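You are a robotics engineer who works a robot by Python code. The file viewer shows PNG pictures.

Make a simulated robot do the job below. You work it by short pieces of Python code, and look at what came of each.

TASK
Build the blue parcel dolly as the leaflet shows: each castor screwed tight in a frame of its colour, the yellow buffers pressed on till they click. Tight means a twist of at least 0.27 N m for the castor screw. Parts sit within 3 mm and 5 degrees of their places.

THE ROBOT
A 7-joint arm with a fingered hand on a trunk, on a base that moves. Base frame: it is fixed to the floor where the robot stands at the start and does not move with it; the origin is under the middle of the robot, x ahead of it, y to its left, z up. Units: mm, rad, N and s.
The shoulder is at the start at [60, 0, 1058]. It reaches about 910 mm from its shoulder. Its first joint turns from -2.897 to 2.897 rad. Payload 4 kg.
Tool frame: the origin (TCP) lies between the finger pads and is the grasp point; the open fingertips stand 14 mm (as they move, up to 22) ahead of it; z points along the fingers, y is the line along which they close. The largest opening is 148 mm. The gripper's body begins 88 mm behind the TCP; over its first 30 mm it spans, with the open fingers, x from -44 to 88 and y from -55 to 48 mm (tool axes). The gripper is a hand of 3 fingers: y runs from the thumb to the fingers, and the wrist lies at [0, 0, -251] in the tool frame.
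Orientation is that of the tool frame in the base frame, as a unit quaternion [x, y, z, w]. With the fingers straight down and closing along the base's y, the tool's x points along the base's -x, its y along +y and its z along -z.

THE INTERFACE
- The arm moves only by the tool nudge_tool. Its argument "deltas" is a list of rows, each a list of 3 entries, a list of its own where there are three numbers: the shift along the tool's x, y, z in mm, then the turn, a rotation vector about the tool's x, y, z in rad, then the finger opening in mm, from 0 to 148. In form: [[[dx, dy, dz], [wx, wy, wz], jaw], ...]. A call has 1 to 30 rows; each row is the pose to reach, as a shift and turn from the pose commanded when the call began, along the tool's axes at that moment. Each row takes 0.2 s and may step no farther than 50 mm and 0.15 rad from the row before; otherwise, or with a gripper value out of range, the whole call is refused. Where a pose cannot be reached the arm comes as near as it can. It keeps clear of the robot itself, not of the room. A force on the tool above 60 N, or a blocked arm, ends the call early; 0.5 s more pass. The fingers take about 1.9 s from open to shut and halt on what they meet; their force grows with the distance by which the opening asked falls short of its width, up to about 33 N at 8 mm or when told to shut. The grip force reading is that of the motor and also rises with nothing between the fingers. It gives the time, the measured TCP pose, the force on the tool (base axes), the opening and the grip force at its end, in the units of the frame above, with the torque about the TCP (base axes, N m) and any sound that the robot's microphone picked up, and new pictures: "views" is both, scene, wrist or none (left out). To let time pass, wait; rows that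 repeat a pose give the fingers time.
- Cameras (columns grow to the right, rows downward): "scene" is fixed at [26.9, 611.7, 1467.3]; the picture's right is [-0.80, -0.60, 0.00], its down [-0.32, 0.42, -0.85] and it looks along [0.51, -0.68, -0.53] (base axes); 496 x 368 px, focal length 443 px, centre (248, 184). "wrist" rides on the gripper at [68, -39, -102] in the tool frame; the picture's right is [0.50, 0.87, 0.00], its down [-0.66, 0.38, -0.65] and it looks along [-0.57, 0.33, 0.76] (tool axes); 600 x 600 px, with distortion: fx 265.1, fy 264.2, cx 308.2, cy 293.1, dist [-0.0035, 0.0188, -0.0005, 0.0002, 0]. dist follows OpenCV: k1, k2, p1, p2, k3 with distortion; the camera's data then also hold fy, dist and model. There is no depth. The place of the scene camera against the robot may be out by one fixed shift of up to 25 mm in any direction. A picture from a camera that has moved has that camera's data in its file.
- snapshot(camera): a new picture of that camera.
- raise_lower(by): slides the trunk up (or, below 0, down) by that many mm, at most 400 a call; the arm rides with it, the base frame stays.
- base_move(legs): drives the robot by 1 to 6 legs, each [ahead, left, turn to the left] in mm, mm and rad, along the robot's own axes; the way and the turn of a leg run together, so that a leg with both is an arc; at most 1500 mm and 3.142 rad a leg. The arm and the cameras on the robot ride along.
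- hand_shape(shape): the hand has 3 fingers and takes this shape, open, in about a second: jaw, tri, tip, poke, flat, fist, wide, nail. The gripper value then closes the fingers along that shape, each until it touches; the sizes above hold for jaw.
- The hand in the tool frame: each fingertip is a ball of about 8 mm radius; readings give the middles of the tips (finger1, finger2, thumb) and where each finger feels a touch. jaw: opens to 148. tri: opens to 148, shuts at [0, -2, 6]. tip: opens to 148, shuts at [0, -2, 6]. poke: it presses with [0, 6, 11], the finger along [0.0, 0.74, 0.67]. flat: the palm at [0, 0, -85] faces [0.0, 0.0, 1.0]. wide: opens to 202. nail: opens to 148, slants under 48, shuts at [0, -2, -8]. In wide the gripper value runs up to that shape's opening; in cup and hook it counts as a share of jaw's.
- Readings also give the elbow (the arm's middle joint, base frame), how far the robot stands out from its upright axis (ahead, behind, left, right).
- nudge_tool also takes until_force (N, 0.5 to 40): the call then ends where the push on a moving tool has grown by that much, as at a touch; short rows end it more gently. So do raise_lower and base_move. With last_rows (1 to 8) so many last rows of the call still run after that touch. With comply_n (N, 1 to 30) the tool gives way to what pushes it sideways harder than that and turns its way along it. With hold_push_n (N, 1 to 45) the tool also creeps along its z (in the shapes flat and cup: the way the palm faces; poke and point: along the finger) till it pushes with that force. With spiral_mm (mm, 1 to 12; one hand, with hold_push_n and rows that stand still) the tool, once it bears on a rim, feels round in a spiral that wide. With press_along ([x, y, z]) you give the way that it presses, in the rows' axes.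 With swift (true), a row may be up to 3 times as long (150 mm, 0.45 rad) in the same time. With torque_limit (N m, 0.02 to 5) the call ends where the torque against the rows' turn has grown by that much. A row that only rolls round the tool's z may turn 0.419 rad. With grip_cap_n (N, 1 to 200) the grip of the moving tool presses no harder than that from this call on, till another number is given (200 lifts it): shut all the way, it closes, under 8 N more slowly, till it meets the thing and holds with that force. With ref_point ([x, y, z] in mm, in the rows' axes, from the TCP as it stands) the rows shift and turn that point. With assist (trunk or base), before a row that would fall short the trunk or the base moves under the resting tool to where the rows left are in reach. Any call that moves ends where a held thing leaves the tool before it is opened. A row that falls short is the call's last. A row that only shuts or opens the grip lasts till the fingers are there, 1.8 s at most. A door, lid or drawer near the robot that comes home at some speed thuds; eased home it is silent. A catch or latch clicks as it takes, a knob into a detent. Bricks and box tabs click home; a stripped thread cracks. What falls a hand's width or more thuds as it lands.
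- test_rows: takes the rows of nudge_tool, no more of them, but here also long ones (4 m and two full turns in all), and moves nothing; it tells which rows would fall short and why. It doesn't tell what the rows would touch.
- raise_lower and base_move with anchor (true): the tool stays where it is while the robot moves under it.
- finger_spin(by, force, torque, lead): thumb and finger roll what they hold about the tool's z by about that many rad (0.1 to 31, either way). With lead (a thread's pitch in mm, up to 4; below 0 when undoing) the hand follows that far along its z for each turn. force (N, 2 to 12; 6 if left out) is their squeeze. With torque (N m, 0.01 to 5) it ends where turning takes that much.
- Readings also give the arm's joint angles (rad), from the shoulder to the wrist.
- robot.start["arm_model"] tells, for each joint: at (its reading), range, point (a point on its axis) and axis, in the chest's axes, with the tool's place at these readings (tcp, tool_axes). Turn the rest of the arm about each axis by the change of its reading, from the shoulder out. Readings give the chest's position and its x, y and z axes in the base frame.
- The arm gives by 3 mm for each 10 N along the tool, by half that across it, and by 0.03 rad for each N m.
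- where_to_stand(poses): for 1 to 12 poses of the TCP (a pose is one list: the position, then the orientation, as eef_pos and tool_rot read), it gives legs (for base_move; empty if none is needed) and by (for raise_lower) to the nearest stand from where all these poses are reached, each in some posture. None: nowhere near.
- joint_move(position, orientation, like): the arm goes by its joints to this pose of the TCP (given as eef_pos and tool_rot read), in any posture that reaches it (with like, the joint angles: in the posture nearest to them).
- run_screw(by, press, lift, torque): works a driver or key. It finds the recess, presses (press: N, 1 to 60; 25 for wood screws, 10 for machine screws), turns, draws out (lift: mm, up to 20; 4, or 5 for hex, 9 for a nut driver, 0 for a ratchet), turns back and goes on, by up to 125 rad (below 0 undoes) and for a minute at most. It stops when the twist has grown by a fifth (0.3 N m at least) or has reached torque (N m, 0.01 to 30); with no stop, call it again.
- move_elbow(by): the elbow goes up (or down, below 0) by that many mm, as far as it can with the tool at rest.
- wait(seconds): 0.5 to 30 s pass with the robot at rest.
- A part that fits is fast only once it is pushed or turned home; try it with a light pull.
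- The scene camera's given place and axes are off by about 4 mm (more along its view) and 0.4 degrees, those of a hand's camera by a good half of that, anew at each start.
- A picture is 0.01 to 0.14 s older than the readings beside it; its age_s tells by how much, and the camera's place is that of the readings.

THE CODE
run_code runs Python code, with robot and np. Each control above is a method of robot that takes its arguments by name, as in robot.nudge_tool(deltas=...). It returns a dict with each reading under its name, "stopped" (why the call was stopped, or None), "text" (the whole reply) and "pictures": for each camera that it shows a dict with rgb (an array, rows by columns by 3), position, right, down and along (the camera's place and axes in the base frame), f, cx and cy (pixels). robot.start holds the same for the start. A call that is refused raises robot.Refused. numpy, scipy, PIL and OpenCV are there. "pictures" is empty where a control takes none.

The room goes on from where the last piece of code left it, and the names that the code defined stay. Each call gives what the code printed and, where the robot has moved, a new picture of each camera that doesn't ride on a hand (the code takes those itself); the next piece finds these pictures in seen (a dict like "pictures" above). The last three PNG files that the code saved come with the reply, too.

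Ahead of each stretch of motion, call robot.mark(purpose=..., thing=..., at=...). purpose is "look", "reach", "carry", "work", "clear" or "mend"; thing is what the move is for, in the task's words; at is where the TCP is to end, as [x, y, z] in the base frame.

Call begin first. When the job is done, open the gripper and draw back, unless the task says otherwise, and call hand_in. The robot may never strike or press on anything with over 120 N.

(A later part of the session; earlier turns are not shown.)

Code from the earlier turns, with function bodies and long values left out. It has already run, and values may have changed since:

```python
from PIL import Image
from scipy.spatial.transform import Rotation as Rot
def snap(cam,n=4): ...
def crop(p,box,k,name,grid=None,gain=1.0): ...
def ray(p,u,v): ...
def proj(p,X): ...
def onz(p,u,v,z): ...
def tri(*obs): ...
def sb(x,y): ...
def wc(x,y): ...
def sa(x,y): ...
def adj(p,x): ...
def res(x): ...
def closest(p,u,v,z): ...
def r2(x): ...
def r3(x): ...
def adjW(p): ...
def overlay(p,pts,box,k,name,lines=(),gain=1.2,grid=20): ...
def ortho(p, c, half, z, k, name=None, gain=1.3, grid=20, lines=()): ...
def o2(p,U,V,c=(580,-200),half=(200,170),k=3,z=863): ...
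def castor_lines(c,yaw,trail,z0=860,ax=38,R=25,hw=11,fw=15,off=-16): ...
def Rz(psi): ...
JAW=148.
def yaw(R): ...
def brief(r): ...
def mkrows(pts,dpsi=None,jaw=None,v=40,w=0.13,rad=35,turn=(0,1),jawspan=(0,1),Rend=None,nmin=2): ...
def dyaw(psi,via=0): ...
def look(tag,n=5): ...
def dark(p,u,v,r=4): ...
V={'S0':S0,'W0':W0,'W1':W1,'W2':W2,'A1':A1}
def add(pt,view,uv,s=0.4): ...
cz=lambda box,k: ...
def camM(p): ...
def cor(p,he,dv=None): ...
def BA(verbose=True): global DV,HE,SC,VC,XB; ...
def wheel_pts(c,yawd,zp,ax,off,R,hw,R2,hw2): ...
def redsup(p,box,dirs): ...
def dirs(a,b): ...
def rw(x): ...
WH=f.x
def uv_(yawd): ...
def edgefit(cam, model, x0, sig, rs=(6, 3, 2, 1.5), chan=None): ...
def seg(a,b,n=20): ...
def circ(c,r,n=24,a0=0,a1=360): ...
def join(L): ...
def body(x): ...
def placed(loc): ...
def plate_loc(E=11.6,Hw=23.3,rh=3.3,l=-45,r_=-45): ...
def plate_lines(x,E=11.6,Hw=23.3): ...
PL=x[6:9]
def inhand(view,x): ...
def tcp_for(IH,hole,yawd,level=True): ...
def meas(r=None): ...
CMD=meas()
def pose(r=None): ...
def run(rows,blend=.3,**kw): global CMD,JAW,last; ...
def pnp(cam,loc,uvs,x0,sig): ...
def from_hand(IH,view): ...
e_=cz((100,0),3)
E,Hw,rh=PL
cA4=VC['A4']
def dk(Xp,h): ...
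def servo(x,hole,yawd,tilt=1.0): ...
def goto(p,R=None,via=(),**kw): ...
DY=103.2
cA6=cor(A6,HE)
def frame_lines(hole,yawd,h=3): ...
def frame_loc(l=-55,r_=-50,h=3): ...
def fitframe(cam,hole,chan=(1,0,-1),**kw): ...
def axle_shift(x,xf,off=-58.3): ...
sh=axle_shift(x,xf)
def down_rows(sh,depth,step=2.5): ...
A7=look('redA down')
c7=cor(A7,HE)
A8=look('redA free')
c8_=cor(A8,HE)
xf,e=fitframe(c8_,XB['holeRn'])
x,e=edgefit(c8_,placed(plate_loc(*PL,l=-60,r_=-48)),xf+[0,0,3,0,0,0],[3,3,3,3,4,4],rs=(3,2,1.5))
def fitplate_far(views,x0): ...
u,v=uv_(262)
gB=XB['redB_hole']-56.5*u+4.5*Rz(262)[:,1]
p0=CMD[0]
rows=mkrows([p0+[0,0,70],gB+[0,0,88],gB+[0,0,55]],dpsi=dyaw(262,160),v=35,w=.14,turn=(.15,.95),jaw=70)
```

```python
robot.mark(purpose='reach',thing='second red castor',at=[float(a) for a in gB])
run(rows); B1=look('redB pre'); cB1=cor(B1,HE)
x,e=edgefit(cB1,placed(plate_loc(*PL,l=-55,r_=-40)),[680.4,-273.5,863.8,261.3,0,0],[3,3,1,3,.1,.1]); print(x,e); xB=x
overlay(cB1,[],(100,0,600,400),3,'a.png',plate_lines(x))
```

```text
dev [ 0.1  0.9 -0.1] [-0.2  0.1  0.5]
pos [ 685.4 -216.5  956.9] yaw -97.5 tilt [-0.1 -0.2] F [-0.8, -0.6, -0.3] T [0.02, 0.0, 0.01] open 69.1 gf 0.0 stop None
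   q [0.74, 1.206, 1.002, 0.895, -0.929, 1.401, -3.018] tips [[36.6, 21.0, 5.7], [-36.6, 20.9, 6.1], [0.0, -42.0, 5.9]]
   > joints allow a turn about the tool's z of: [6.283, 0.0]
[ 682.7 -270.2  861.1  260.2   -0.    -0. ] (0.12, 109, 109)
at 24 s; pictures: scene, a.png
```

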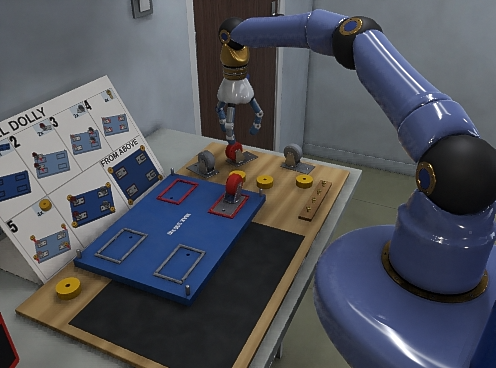

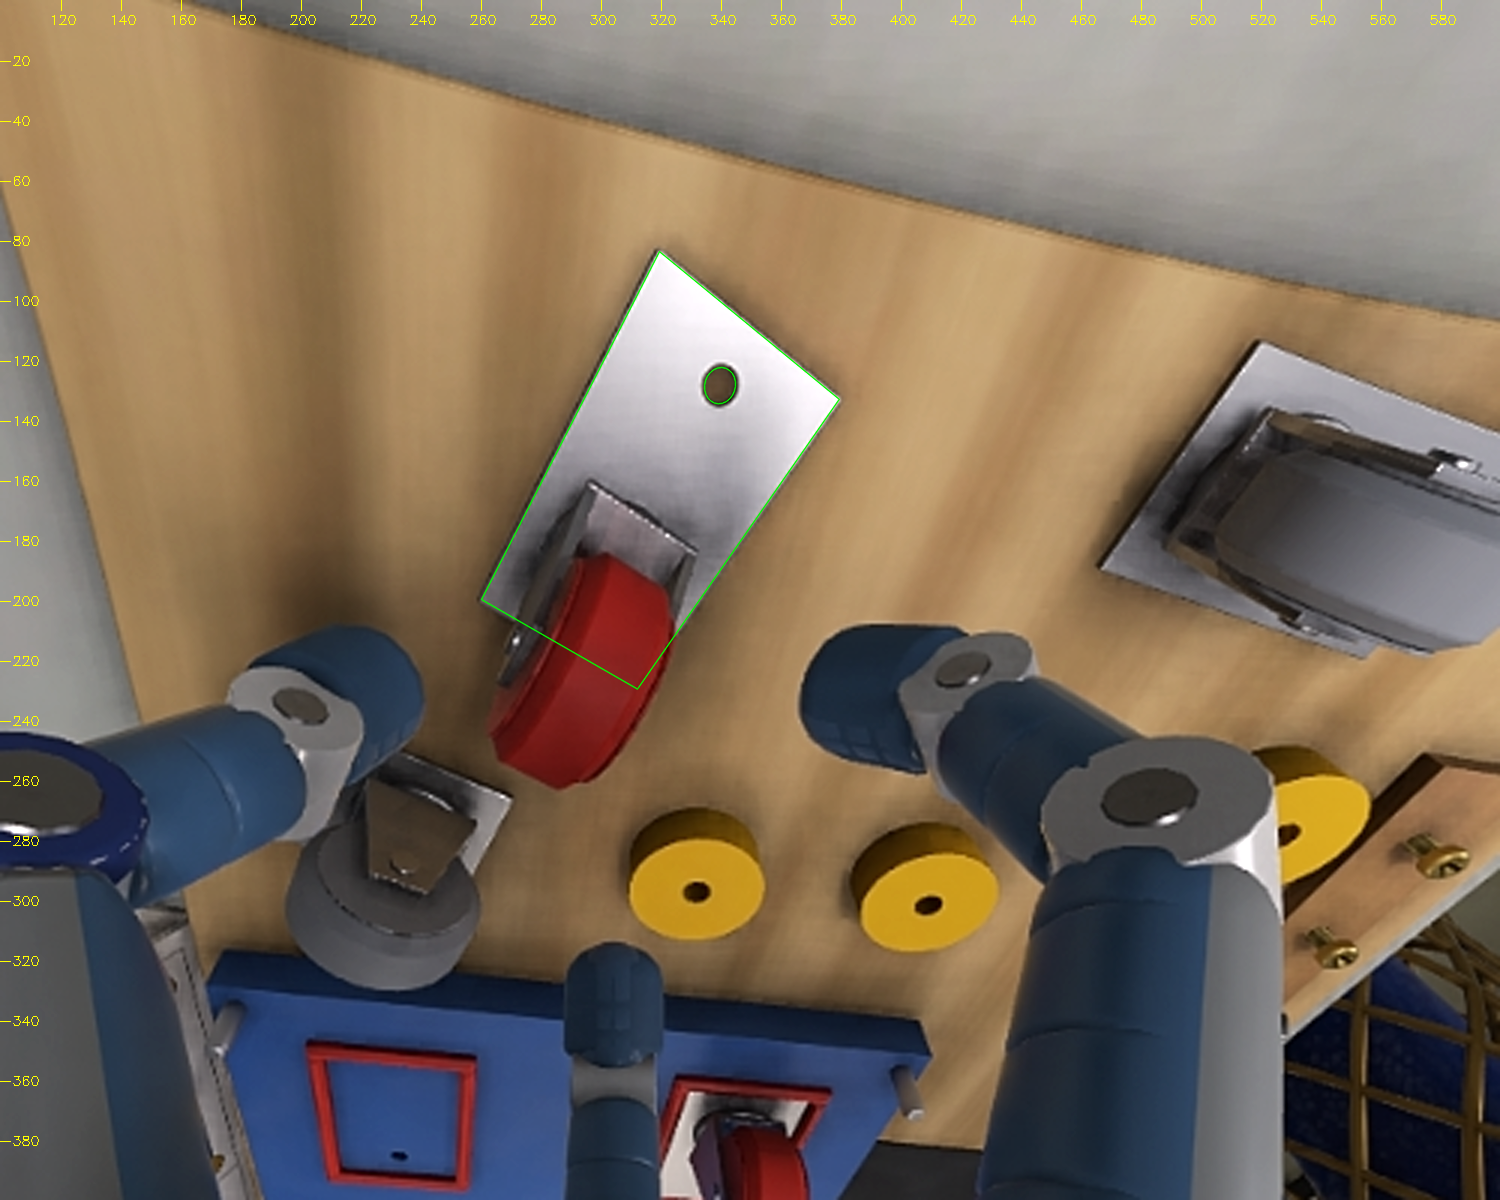

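```python
V['B1']=B1
add('redB_hole','B1',dark(B1,*e_(720,386),10),.4); add('buf3','B1',dark(B1,*e_(696,892),7),.3); add('buf2','B1',dark(B1,*e_(928,905),7),.3)
add('holeRf','B1',dark(B1,*e_(399,1156),4),.3); add('pinRn','B1',e_(914,1113),.7); add('deckRn','B1',e_(930,1055),.8); add('scr1','B1',e_(1447,863),1); add('scr2','B1',e_(1340,956),1)
BA(); cB1=VC['B1']
x,e=edgefit(cB1,placed(plate_loc(*PL,l=-55,r_=-40)),xB,[3,3,2,3,.1,.1]); print(x,e); xB=x
p,R=pose(B1['r']); print(R.T@(B1['position']-p))
```

```text
HE [ 2.1 -1.4 -1.4 -3.4  2.6  0.8] +- [0.7 1.5 1.7 1.7 1.8 2.1] SC [-4.4  2.2 -8.2  3.5  1.   1. ] rms 0.37725929306237255
A1 [ 0.3 -0.2  0.1 -0.1 -0.5 -0.5]
A2 [-0.3  0.  -0.7  0.3  0.4  0.4]
A4 [-0.2  0.4  0.1  0.3  0.1  0.4]
B1 [-0.1 -0.4  0.2 -0.2  0.3  0.3]
W0 [ 0.4  0.2  0.4  0.3 -1.5  0.2]
W1 [-0.2 -0.3 -0.2 -1.   1.  -0.5]
W2 [ 0.2  0.2 -0.   0.8 -0.4 -0.2]
buf1 [ 481.2 -234.1  875.2] +- [0.6 0.5 2.3] {'W0': 0.0, 'W1': 0.1, 'W2': 0.1, 'A1': 0.0}
buf2 [ 559.8 -172.3  875.3] +- [0.4 0.4 2.3] {'S0': 0.1, 'W0': 0.1, 'W1': 0.1, 'W2': 0.1, 'A1': 0.0, 'A2': 0.2, 'A4': 0.2, 'B1': 0.0}
buf3 [ 630.  -149.9  875.4] +- [0.5 0.5 2.3] {'S0': 0.1, 'W0': 0.2, 'W1': 0.0, 'W2': 0.1, 'A4': 0.1, 'B1': 0.1}
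buf4 [636.  343.4 875. ] +- [1.8 1.9 2.8] {'S0': 0.2, 'W0': 0.3, 'W2': 0.3}
deckRn [ 515.1 -112.   878.1] +- [0.6 0.6 2.3] {'S0': 0.1, 'W0': 0.9, 'A1': 0.2, 'A4': 0.2, 'B1': 0.6}
greyA_hole [ 510.4 -302.1  863. ] +- [1.9 1.2 3.1] {'S0': 0.3, 'W0': 0.2}
holeGf [647.5 185.9 879.7] +- [1.3 1.3 2.5] {'S0': 0.1, 'W0': 0.1, 'W1': 0.1, 'W2': 0.1}
holeGn [514.9 154.7 879.1] +- [1.  1.2 2.5] {'S0': 0.0, 'W0': 0.0, 'W1': 0.0, 'W2': 0.0}
holeRf [683.5  31.9 879.3] +- [0.8 0.8 2.3] {'S0': 0.1, 'W1': 0.1, 'W2': 0.1, 'A4': 0.1, 'B1': 0.1}
holeRn [551.8   0.7 878.6] +- [0.8 0.7 2.4] {'S0': 0.1, 'W0': 0.1, 'W1': 0.0, 'W2': 0.1}
pinRn [ 521.1 -100.   897.9] +- [0.6 0.5 2.3] {'S0': 0.3, 'W0': 0.7, 'A1': 0.1, 'A2': 0.3, 'B1': 0.3}
rA1 [439.7 -79.5 861.3] +- [0.7 0.5 2.8] {'A1': 0.4, 'W0': 0.2, 'S0': 0.1, 'A2': 0.3}
rA2 [486.6 -83.7 862.8] +- [0.9 0.5 3. ] {'A1': 0.4, 'W0': 0.4, 'S0': 0.5, 'A2': 0.5}
rA3 [ 432.4 -160.6  862.2] +- [0.6 0.8 2.6] {'A1': 0.2, 'W0': 0.1, 'S0': 0.6, 'A2': 0.3}
redA_hole [461.8 -93.2 862.7] +- [0.7 0.5 2.7] {'A1': 0.1, 'S0': 0.4, 'W0': 0.4, 'A2': 0.2}
redB_hole [ 682.5 -272.2  862.4] +- [0.6 0.6 2.4] {'A1': 0.1, 'S0': 0.4, 'W0': 0.4, 'A4': 0.3, 'B1': 0.1}
scr1 [ 432.2 -245.3  877.8] +- [0.6 0.8 2.3] {'A1': 0.2, 'W0': 1.2, 'S0': 0.2, 'A2': 0.1, 'B1': 0.4}
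scr2 [ 423.8 -206.   877.7] +- [0.6 0.8 2.4] {'A1': 0.0, 'W0': 0.7, 'S0': 0.8, 'A2': 0.2, 'B1': 0.2}
scr3 [ 415.3 -167.2  876.2] +- [0.7 0.9 3. ] {'A1': 0.0, 'W0': 0.3, 'S0': 0.3}
scr4 [ 406.8 -127.4  877.4] +- [0.7 0.7 2.6] {'A1': 0.2, 'W0': 0.4, 'S0': 0.5, 'A2': 0.2}
[ 682.4 -271.9  861.3  260.3   -0.    -0. ] (0.11, 109, 109)
[  69.2  -38.9 -101.8]
at 24 s; pictures: none, as the robot has not moved
```

```python
u,v=uv_(xB[3]); g=xB[:3]-56.3*u+4.8*Rz(xB[3])[:,1]; g[2]=901; print(g)
run(goto(g,Rz(xB[3]),via=[g+[0,0,32]],jaw=62,v=20,rad=15))
run([[[0,0,0],[0,0,0],0]]*3,grip_cap_n=28)
B2=look('redB held'); cB2=cor(B2,HE)
x,e=edgefit(cB2,placed(plate_loc(*PL)),xB,[3,3,2,3,3,3]); print(x,e)
IH=inhand(B2,x); print(IH[0],np.degrees(Rot.from_matrix(IH[1]@np.diag([1,-1,-1])).as_rotvec()))
overlay(cB2,[],(180,40,460,340),4,'a.png',plate_lines(x))
```

```text
[ 687.2 -215.6  901. ]
dev [0.8 0.  1. ] [-0.4 -0.2  0. ]
pos [ 688.  -215.6  902. ] yaw -99.7 tilt [ 0.2 -0.4] F [-0.2, 0.2, -0.3] T [0.03, -0.03, 0.02] open 61.3 gf 0.0 stop None
   q [0.74, 1.292, 0.991, 0.916, -0.986, 1.314, -2.957] tips [[32.7, 18.6, 4.7], [-32.7, 19.1, 5.8], [-0.2, -39.1, 6.6]]
   > joints allow a turn about the tool's z of: [6.283, 0.0]
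dev [-0.  -0.8  2.2] [-0.3 -0.1  0. ]
pos [ 687.4 -216.4  903.5] yaw -99.7 tilt [ 0.2 -0.4] F [-0.2, -0.1, -0.4] T [-0.09, 0.0, -0.02] open 31.6 gf 19.3 stop None
   q [0.742, 1.292, 0.99, 0.92, -0.988, 1.312, -2.955] tips [[16.0, 13.0, 4.1], [-16.0, 12.0, 3.5], [-0.7, -22.9, 5.8]]
   > mean force: [-0.17, 0.01, 0.16]
   > touch: [[15.1, 8.4, 8.4], [-14.0, 8.6, 4.0], [-0.1, -19.1, 6.4]]
   > joints allow a turn about the tool's z of: [6.283, 0.0]
[ 681.9 -270.6  861.6  258.9    0.8    0.1] (0.01, 105, 109)
[54.  -3.5 42.3] [-0.5 -1.1  1.4]
at 27 s; pictures: scene, a.png
```

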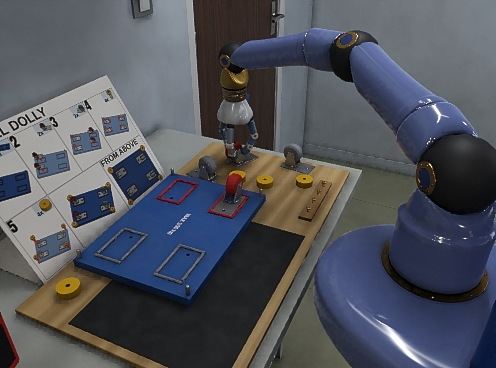

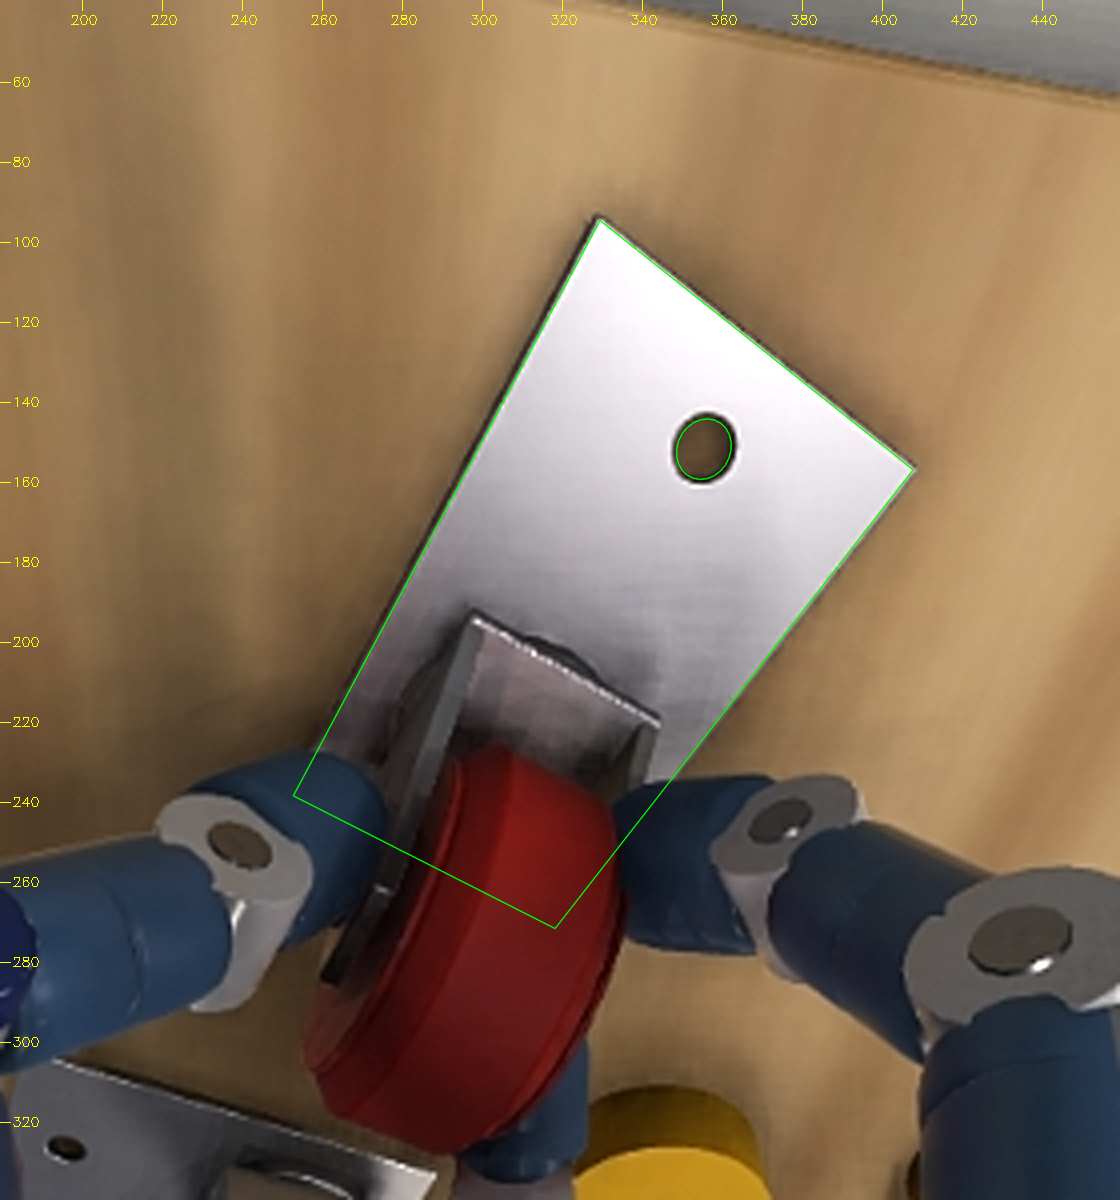

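```python
g,Rg=tcp_for(IH,XB['holeRf']+[0,0,3.5],DY,False); p0=CMD[0]
rows=mkrows([[p0[0],p0[1],992],[g[0],g[1],992],g+[0,0,17]],dpsi=dyaw(yaw(Rg),-160),v=30,w=.147,rad=35,turn=(.14,.9))
print(len(rows),robot.test_rows(deltas=rows)['text'])
robot.mark(purpose='carry',thing='second red castor',at=[float(a) for a in g])
run(rows); B3=look('redB hover'); c=cor(B3,HE)
xf,e=fitframe(c,XB['holeRf']); print(xf,e)
x,e=edgefit(c,placed(plate_loc(*PL,l=-55,r_=-45)),from_hand(IH,B3),[3,3,3,3,4,4],rs=(10,6,3,2,1.5)); print(from_hand(IH,B3),x,e)
overlay(c,[],(180,30,480,330),4,'a.png',plate_lines(x)+frame_lines(xf[:3],xf[3]))
```

```text
29 every row is in reach
fingertips at the last pose, as now bent (base frame): [[709.0, -1.0, 939.0], [716.0, -33.0, 939.0], [678.0, -26.0, 937.0]]
dev [-1.1 -1.1  0.7] [ 0.2 -0.1  0.4]
pos [699.4 -20.7 942.8] yaw 105.0 tilt [0.1 0.2] F [-0.3, 0.5, -2.2] T [-0.02, -0.01, -0.01] open 32.1 gf 27.6 stop None
   q [0.347, 1.002, 0.59, 1.122, -0.534, 1.161, -0.031] tips [[15.8, 8.6, 4.2], [-15.6, 8.6, 3.5], [0.6, -25.9, 6.0]]
   > touch: [[14.9, 4.9, 4.6], [-14.5, 6.1, 5.9], [0.8, -20.8, 6.4]]
   > joints allow a turn about the tool's z of: [3.665, -3.142]
[684.1  32.  880.2 103.5  -0.   -0. ] (0.06, 88, 90)
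[682.2  30.8 900.6 103.5  -0.8  -0.9] [680.3  33.5 900.  103.7  -7.4   0.4] (0.06, 83, 109)
at 33 s; pictures: scene, a.png
```

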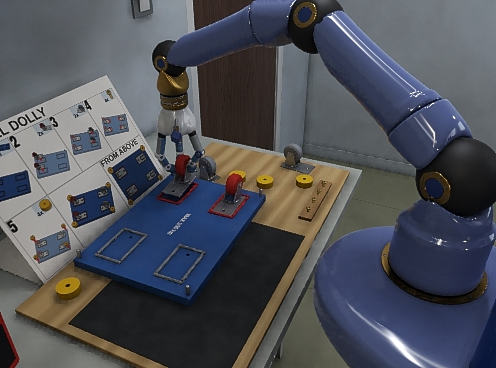

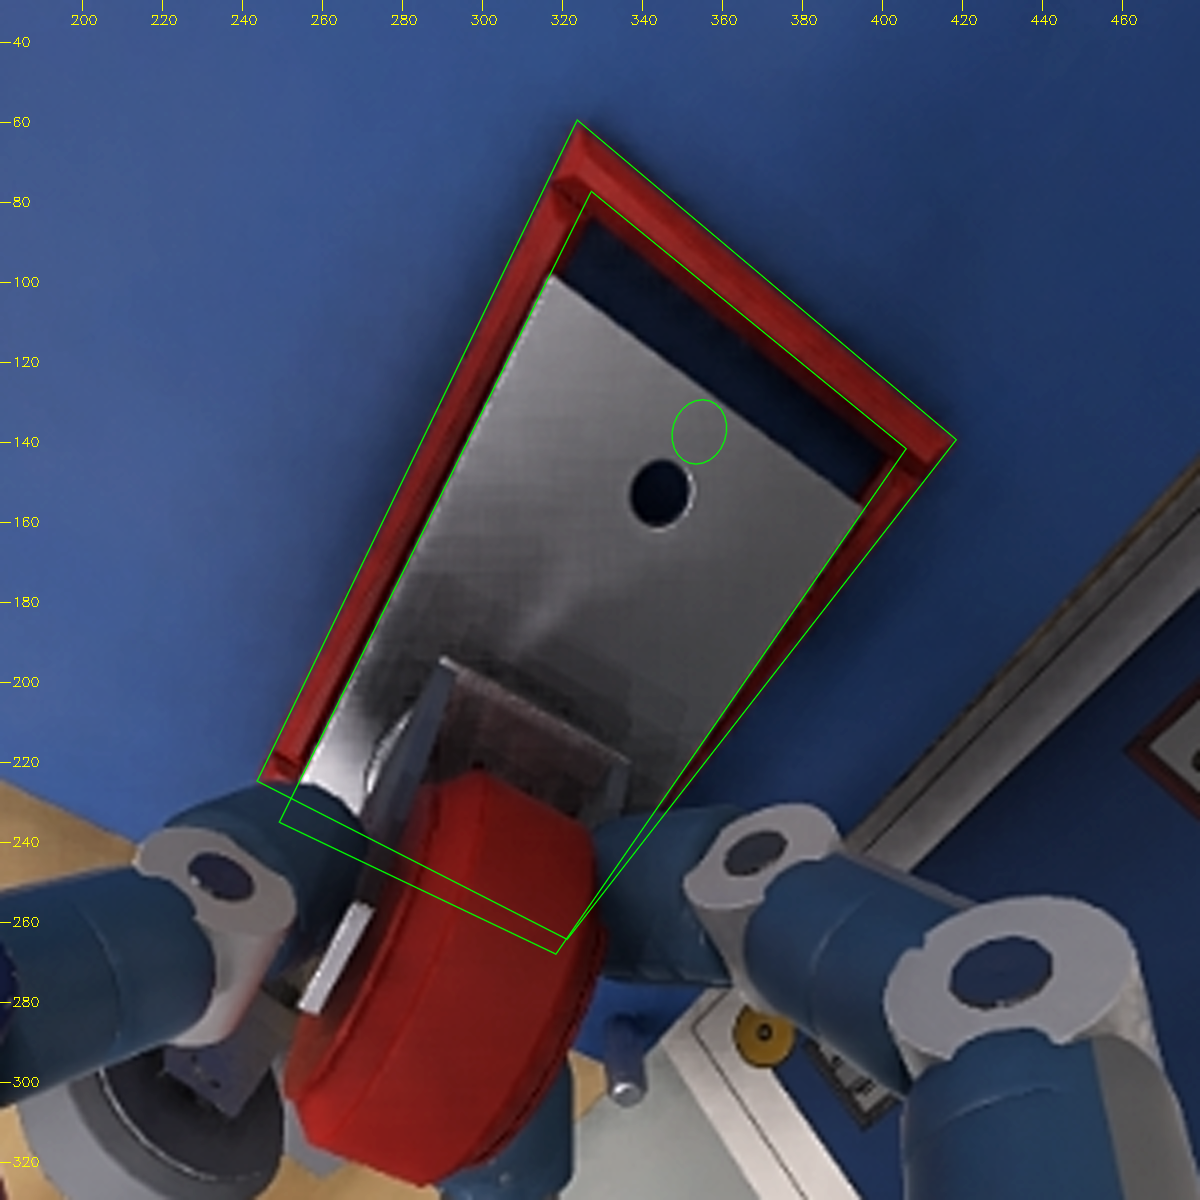

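```python
q=cz((180,30),4)
def fitplate(c,corners,x0,l=-55,r_=-45):
    x1=pnp(c,[(E,Hw,0),(E,-Hw,0),(0,0,0)],corners,x0,[5,5,5,3,4,4])
    return edgefit(c,placed(plate_loc(*PL,l=l,r_=r_)),x1,[4,4,4,4,6,6],rs=(4,2.5,1.5))
x,e=fitplate(c,[q(552,274),q(862,508),q(660,493)],from_hand(IH,B3)); print(x,e)
overlay(c,[],(180,30,480,330),4,'a.png',plate_lines(x)+frame_lines(xf[:3],xf[3]))
```

```text
[682.5  25.8 898.  104.1  -5.9  -4.8] (0.11, 102, 109)
at 33 s; pictures: a.png
```

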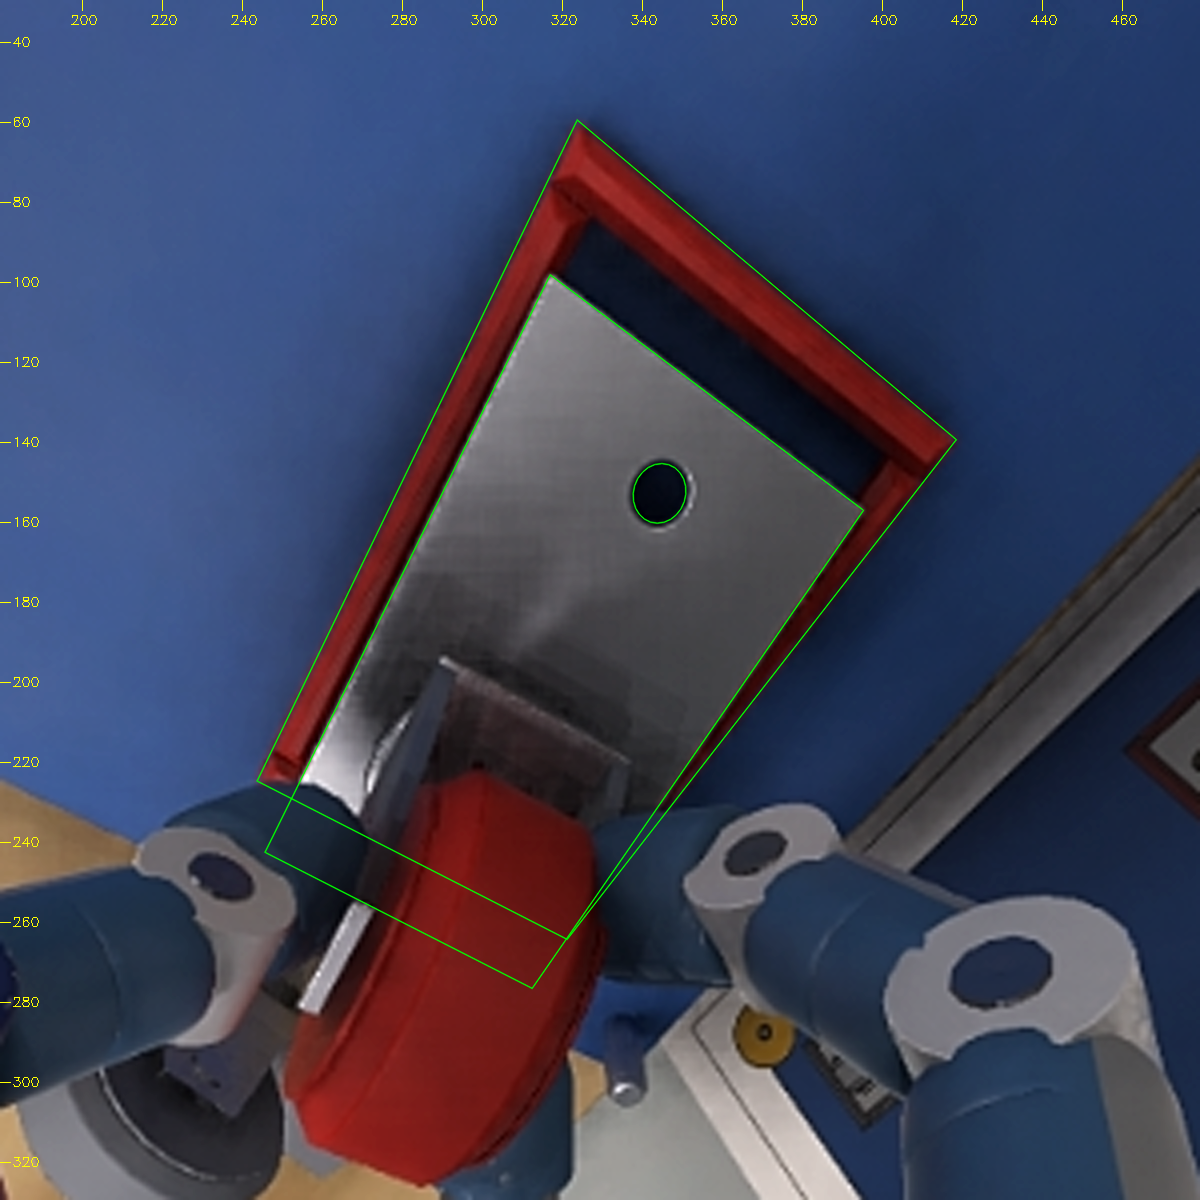

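```python
g,Rg=servo(x,xf[:3]+[0,0,10],xf[3]); print(g,np.degrees(Rg[:2,2])); IH=inhand(B3,x)
run(goto(g,Rg,v=6,w=.04,nmin=4)); B4=look('redB level'); c=cor(B4,HE)
xf,e=fitframe(c,XB['holeRf']); print(xf,e)
x,e=edgefit(c,placed(plate_loc(*PL,l=-55,r_=-45)),from_hand(IH,B4),[3,3,3,3,4,4],rs=(5,3,2,1.5)); print(from_hand(IH,B4),x,e)
sh=axle_shift(x,xf); print(sh)
overlay(c,[],(180,30,480,330),4,'a.png',plate_lines(x)+frame_lines(xf[:3],xf[3]))
```

```text
[704.7 -18.2 928. ] [-4.7  6. ]
dev [ 0.3 -0.9 -0. ] [ 0.  -0.2 -0.1]
pos [705.  -19.1 928. ] yaw 103.9 tilt [-4.5  6. ] F [1.0, 0.0, -1.8] T [-0.03, -0.04, -0.02] open 32.1 gf 27.7 stop None
   q [0.347, 1.126, 0.62, 0.93, -0.466, 1.295, -0.115] tips [[15.8, 8.6, 4.2], [-15.6, 8.6, 3.5], [0.6, -25.9, 6.0]]
   > touch: [[15.0, 5.4, 4.8], [-14.1, 6.2, 5.9], [-0.4, -20.8, 6.0]]
   > joints allow a turn about the tool's z of: [3.491, -3.142]
[683.2  32.  880.3 103.5  -0.   -0. ] (0.11, 82, 90)
[685.4  31.9 889.6 103.2  -0.1  -0. ] [683.6  32.1 890.3 103.4  -0.5   0.1] (0.05, 102, 109)
[-0.4 -0.4 -7.5]
at 34 s; pictures: scene, a.png
```

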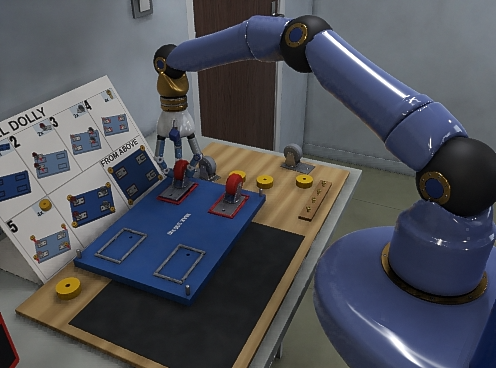

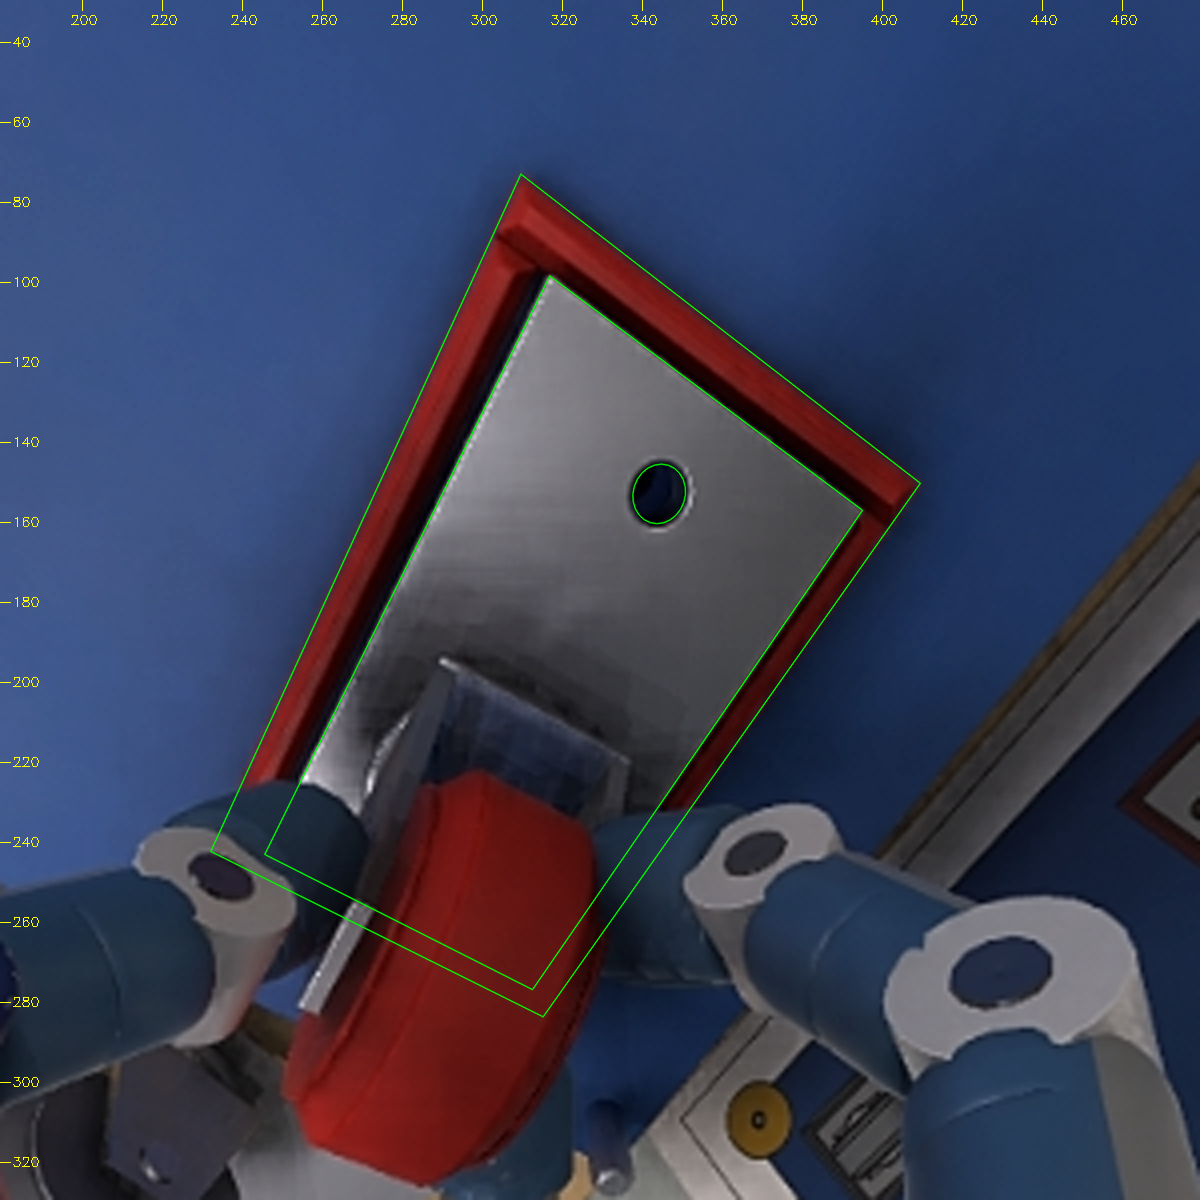

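```python
def check(hole,tag,fl={},pl=dict(l=-55,r_=-45)):
    w=look(tag); c=cor(w,HE); xf,e=fitframe(c,hole,**fl); x,e2=edgefit(c,placed(plate_loc(*PL,**pl)),xf+[0,0,3.5,0,0,0],[3,3,3,3,4,4],rs=(3,2,1.5))
    print('frame',xf,e,'plate-frame',x-xf,e2); return w,x-xf
run(down_rows([-0.4,-0.2],12,2),until_force=5)
w,dd=check(XB['holeRf'],'redB down')
if np.hypot(*dd[:2])<1.3 and dd[2]<5.2 and np.hypot(*dd[4:])<2.5:
    robot.mark(purpose='clear',thing='second red castor',at=[float(a) for a in CMD[0]])
    run([[[0,0,0],[0,0,0],62]]); w,dd=check(XB['holeRf'],'redB free')
B6=w; crop(w,(180,30,480,330),4,'a.png',20,1.3)
for o in fitplate_far([VC['W0'],VC['W2'],VC['S0']],np.r_[XB['greyA_hole'][:2],863,186,0,0]): print(o)
```

```text
pos [705.5 -17.5 922.3] yaw 103.9 tilt [-4.4  6.1] F [-0.4, 0.2, -0.3] T [-0.01, -0.03, 0.0] open 32.1 gf 28.1 stop stopped in row 6: the force on the tool changed by as much as was asked; the commanded pose now lies on the row's line, as far along as the tool got
   q [0.347, 1.131, 0.614, 0.935, -0.466, 1.283, -0.115] tips [[15.8, 8.6, 4.2], [-15.6, 9.8, 3.8], [0.6, -25.9, 6.0]]
   > touch: [[13.2, 5.6, 4.8], [-14.0, 5.3, 5.6], [-0.7, -20.9, 5.7]]
   > joints allow a turn about the tool's z of: [3.491, -3.142]
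   > stopped in row 6: the force on the tool changed by as much as was asked; the commanded pose now lies on the row's line, as far along as the tool got
frame [683.1  33.5 880.4 103.5  -0.   -0. ] (0.12, 81, 90) plate-frame [ 0.4  0.3  4.3 -0.1 -1.3  1.5] (0.11, 104, 109)
dev [-0.5 -0.5 -0.5] [-0.1  0.1  0. ]
pos [705.  -18.  921.8] yaw 103.9 tilt [-4.5  6. ] F [-0.1, -0.1, -0.6] T [-0.01, 0.0, -0.04] open 62.6 gf 0.1 stop None
   q [0.347, 1.131, 0.614, 0.939, -0.466, 1.281, -0.115] tips [[32.7, 18.4, 6.3], [-34.0, 20.1, 5.2], [0.7, -39.2, 6.4]]
   > mean force: [-0.43, -0.15, -0.07]
   > joints allow a turn about the tool's z of: [3.491, -3.142]
frame [684.   32.  879.8 103.5  -0.   -0. ] (0.12, 88, 90) plate-frame [ 0.4  0.3  3.1 -0.  -1.  -0.6] (0.12, 109, 109)
(array([ 507.4, -302.6,  863. ,  185.5,   -0. ,   -0. ]), (0.51, 43, 45))
(array([ 510.5, -302.6,  863. ,  185.6,    0. ,   -0. ]), (0.27, 45, 45))
(array([ 507.6, -299.3,  863. ,  185.4,   -0. ,   -0. ]), (0.5, 44, 45))
at 38 s; pictures: scene, a.png
```

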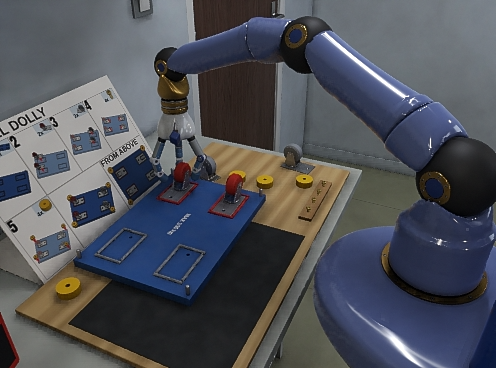

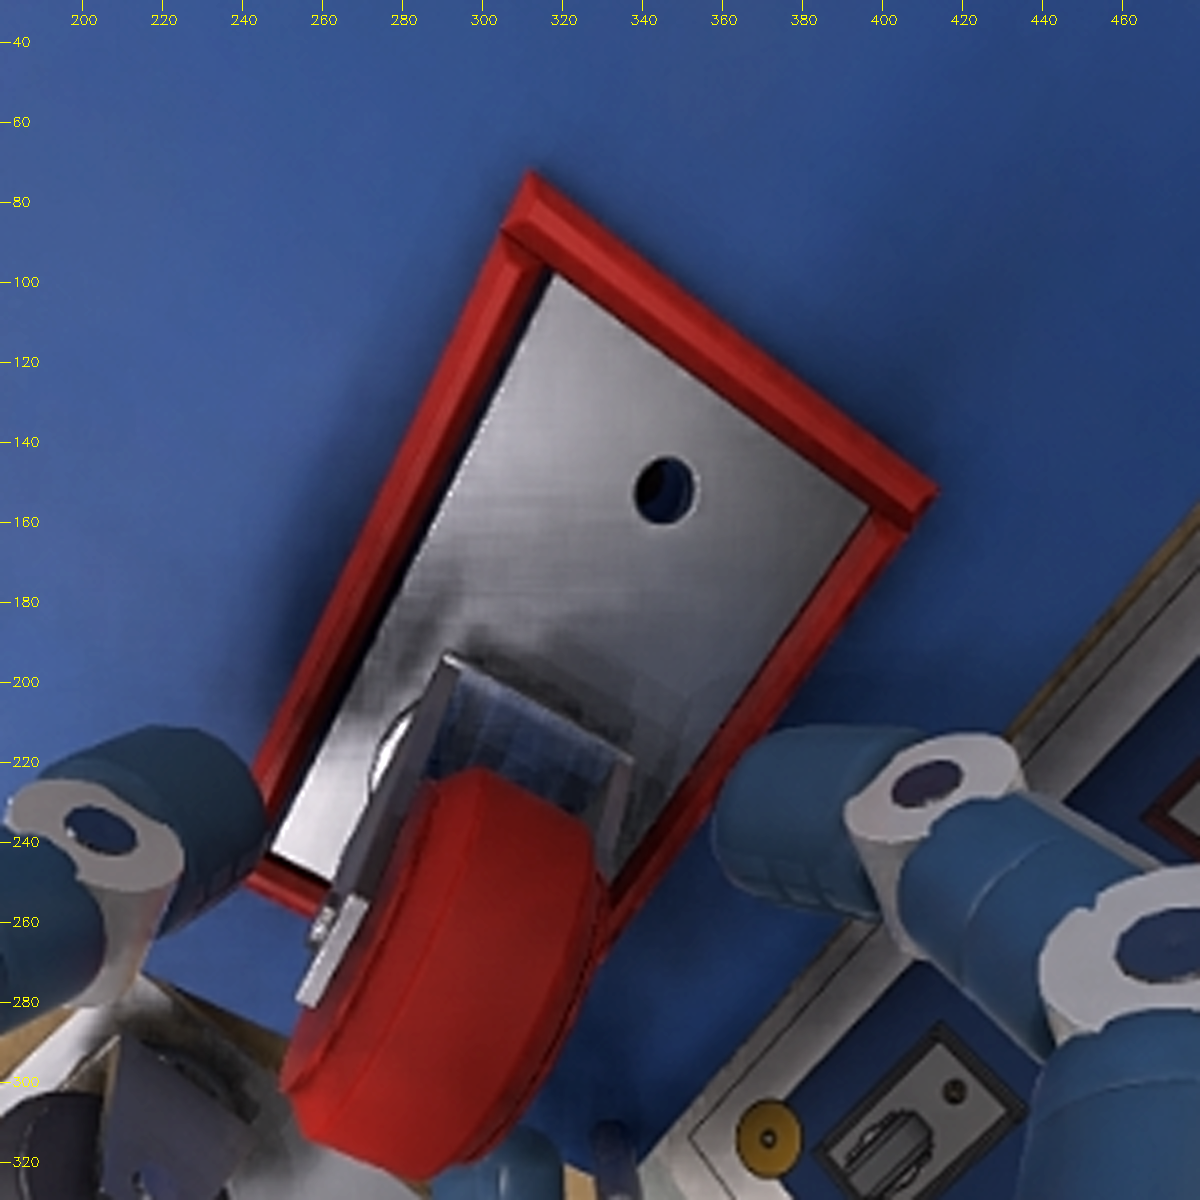

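```python
xg=pnp(VC['A4'],[(E-80.6,-Hw,0),(E-80.6,Hw,0),(E,Hw,0)],[e_(678,1056),e_(787,1003),e_(902,1104)],[758,-137,862.5,-5,0,0],[5,5,.3,5,.05,.05]); print(xg)
u,v=uv_(xg[3]); gG=xg[:3]-45*u+4.8*Rz(xg[3]+180)[:,1]; gG[2]=900; print(gG)
p0=CMD[0]; rows=goto(gG+[0,0,55],Rz(xg[3]+180),via=[p0+[0,0,62],gG+[0,0,82]],v=30,turn=(.2,.95),jaw=70)
print(len(rows),robot.test_rows(deltas=rows)['text'])
robot.mark(purpose='reach',thing='grey castor',at=[float(a) for a in gG])
run(rows); G1=look('greyB pre'); c=cor(G1,HE)
def wheel_at(x,off,ax=35.1):
    o,R=body(x); return wheel_pts(o[:2],x[3],o[2],ax,off,*WH[2:6])
overlay(c,[],(100,0,600,440),3,'a.png',plate_lines(xg)+wheel_at(xg,-45))
```

```text
[ 762.  -135.2  862.5   -5.6    0.    -0. ]
[ 717.7 -126.   900. ]
17 every row is in reach
fingertips at the last pose, as now bent (base frame): [[686.0, -105.0, 949.0], [752.0, -111.0, 949.0], [713.0, -166.0, 949.0]]
dev [-0.8 -0.5 -1.3] [-0.1  0.2  0. ]
pos [ 716.9 -126.5  953.7] yaw 174.4 tilt [-0.2 -0.1] F [1.0, 0.4, -0.9] T [-0.01, -0.02, -0.03] open 69.4 gf 0.0 stop None
   q [0.494, 1.14, 0.73, 0.852, -0.674, 1.34, -1.424] tips [[36.1, 20.8, 5.5], [-36.9, 22.2, 6.2], [0.2, -41.7, 5.7]]
   > joints allow a turn about the tool's z of: [4.712, -1.571]
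at 41 s; pictures: scene, a.png
```

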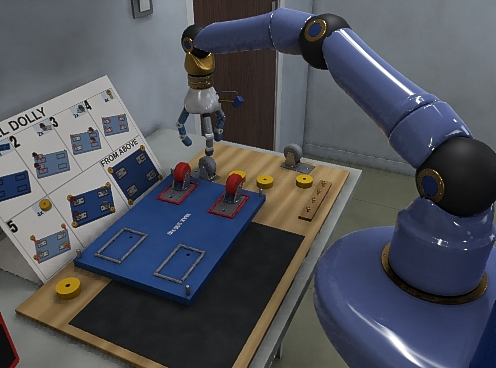

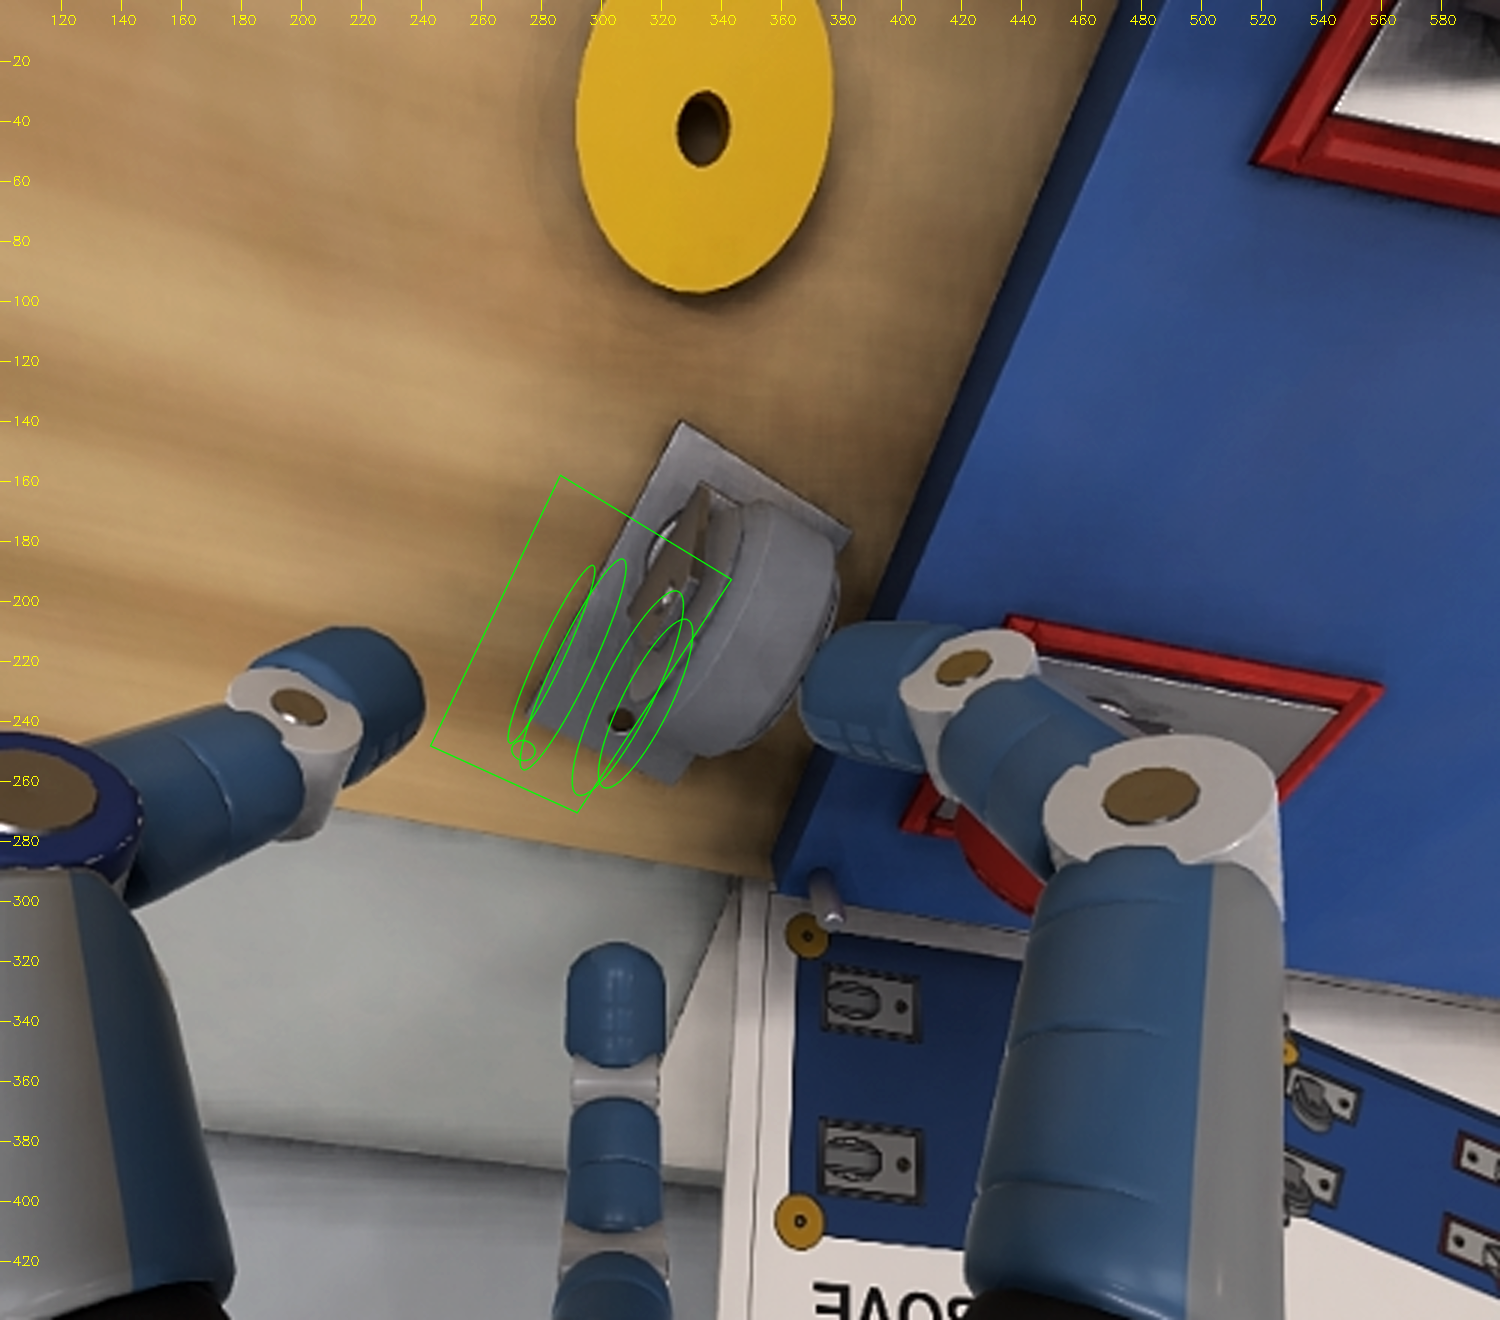

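```python
x1=pnp(c,[(E-80.6,-Hw,0),(E-80.6,Hw,0),(E,-Hw,0),(0,0,0)],[e_(682,421),e_(853,531),e_(523,714),e_(622,719)],xg,[30,30,1,20,1,1]); print(x1)
def rear_loc(l=8,r_=-64,hole=True): 
    L=[seg((E-79.6,-Hw,0),(l,-Hw,0),30),seg((E-80.6,-Hw+1,0),(E-80.6,Hw-1,0),25),seg((E-79.6,Hw,0),(r_,Hw,0),6)]
    return join(L+([circ((0,0,0),rh,16)] if hole else []))
x,e=edgefit(c,placed(rear_loc()),x1,[3,3,1.5,3,.5,.5],rs=(2.5,1.5)); print(x,e); xG=x
overlay(c,[],(240,110,420,300),6,'a.png',plate_lines(x)+wheel_at(x,-45))
ims=[]
for w in (B1,B2,B3,B6):
    cc=cor(w,HE); overlay(cc,[],(0,150,400,450),2,'t.png',plate_lines(xg)+wheel_at(xg,-45)); ims.append(np.array(Image.open('t.png')))
Image.fromarray(np.vstack([np.hstack(ims[:2]),np.hstack(ims[2:])])).save('b.png')
```

```text
[ 740.8 -114.3  863.1   -5.    -0.2   -0.1]
[ 740.8 -114.1  864.4   -4.6   -0.4   -0.3] (0.1, 77, 77)
at 41 s; pictures: a.png, t.png, b.png
```

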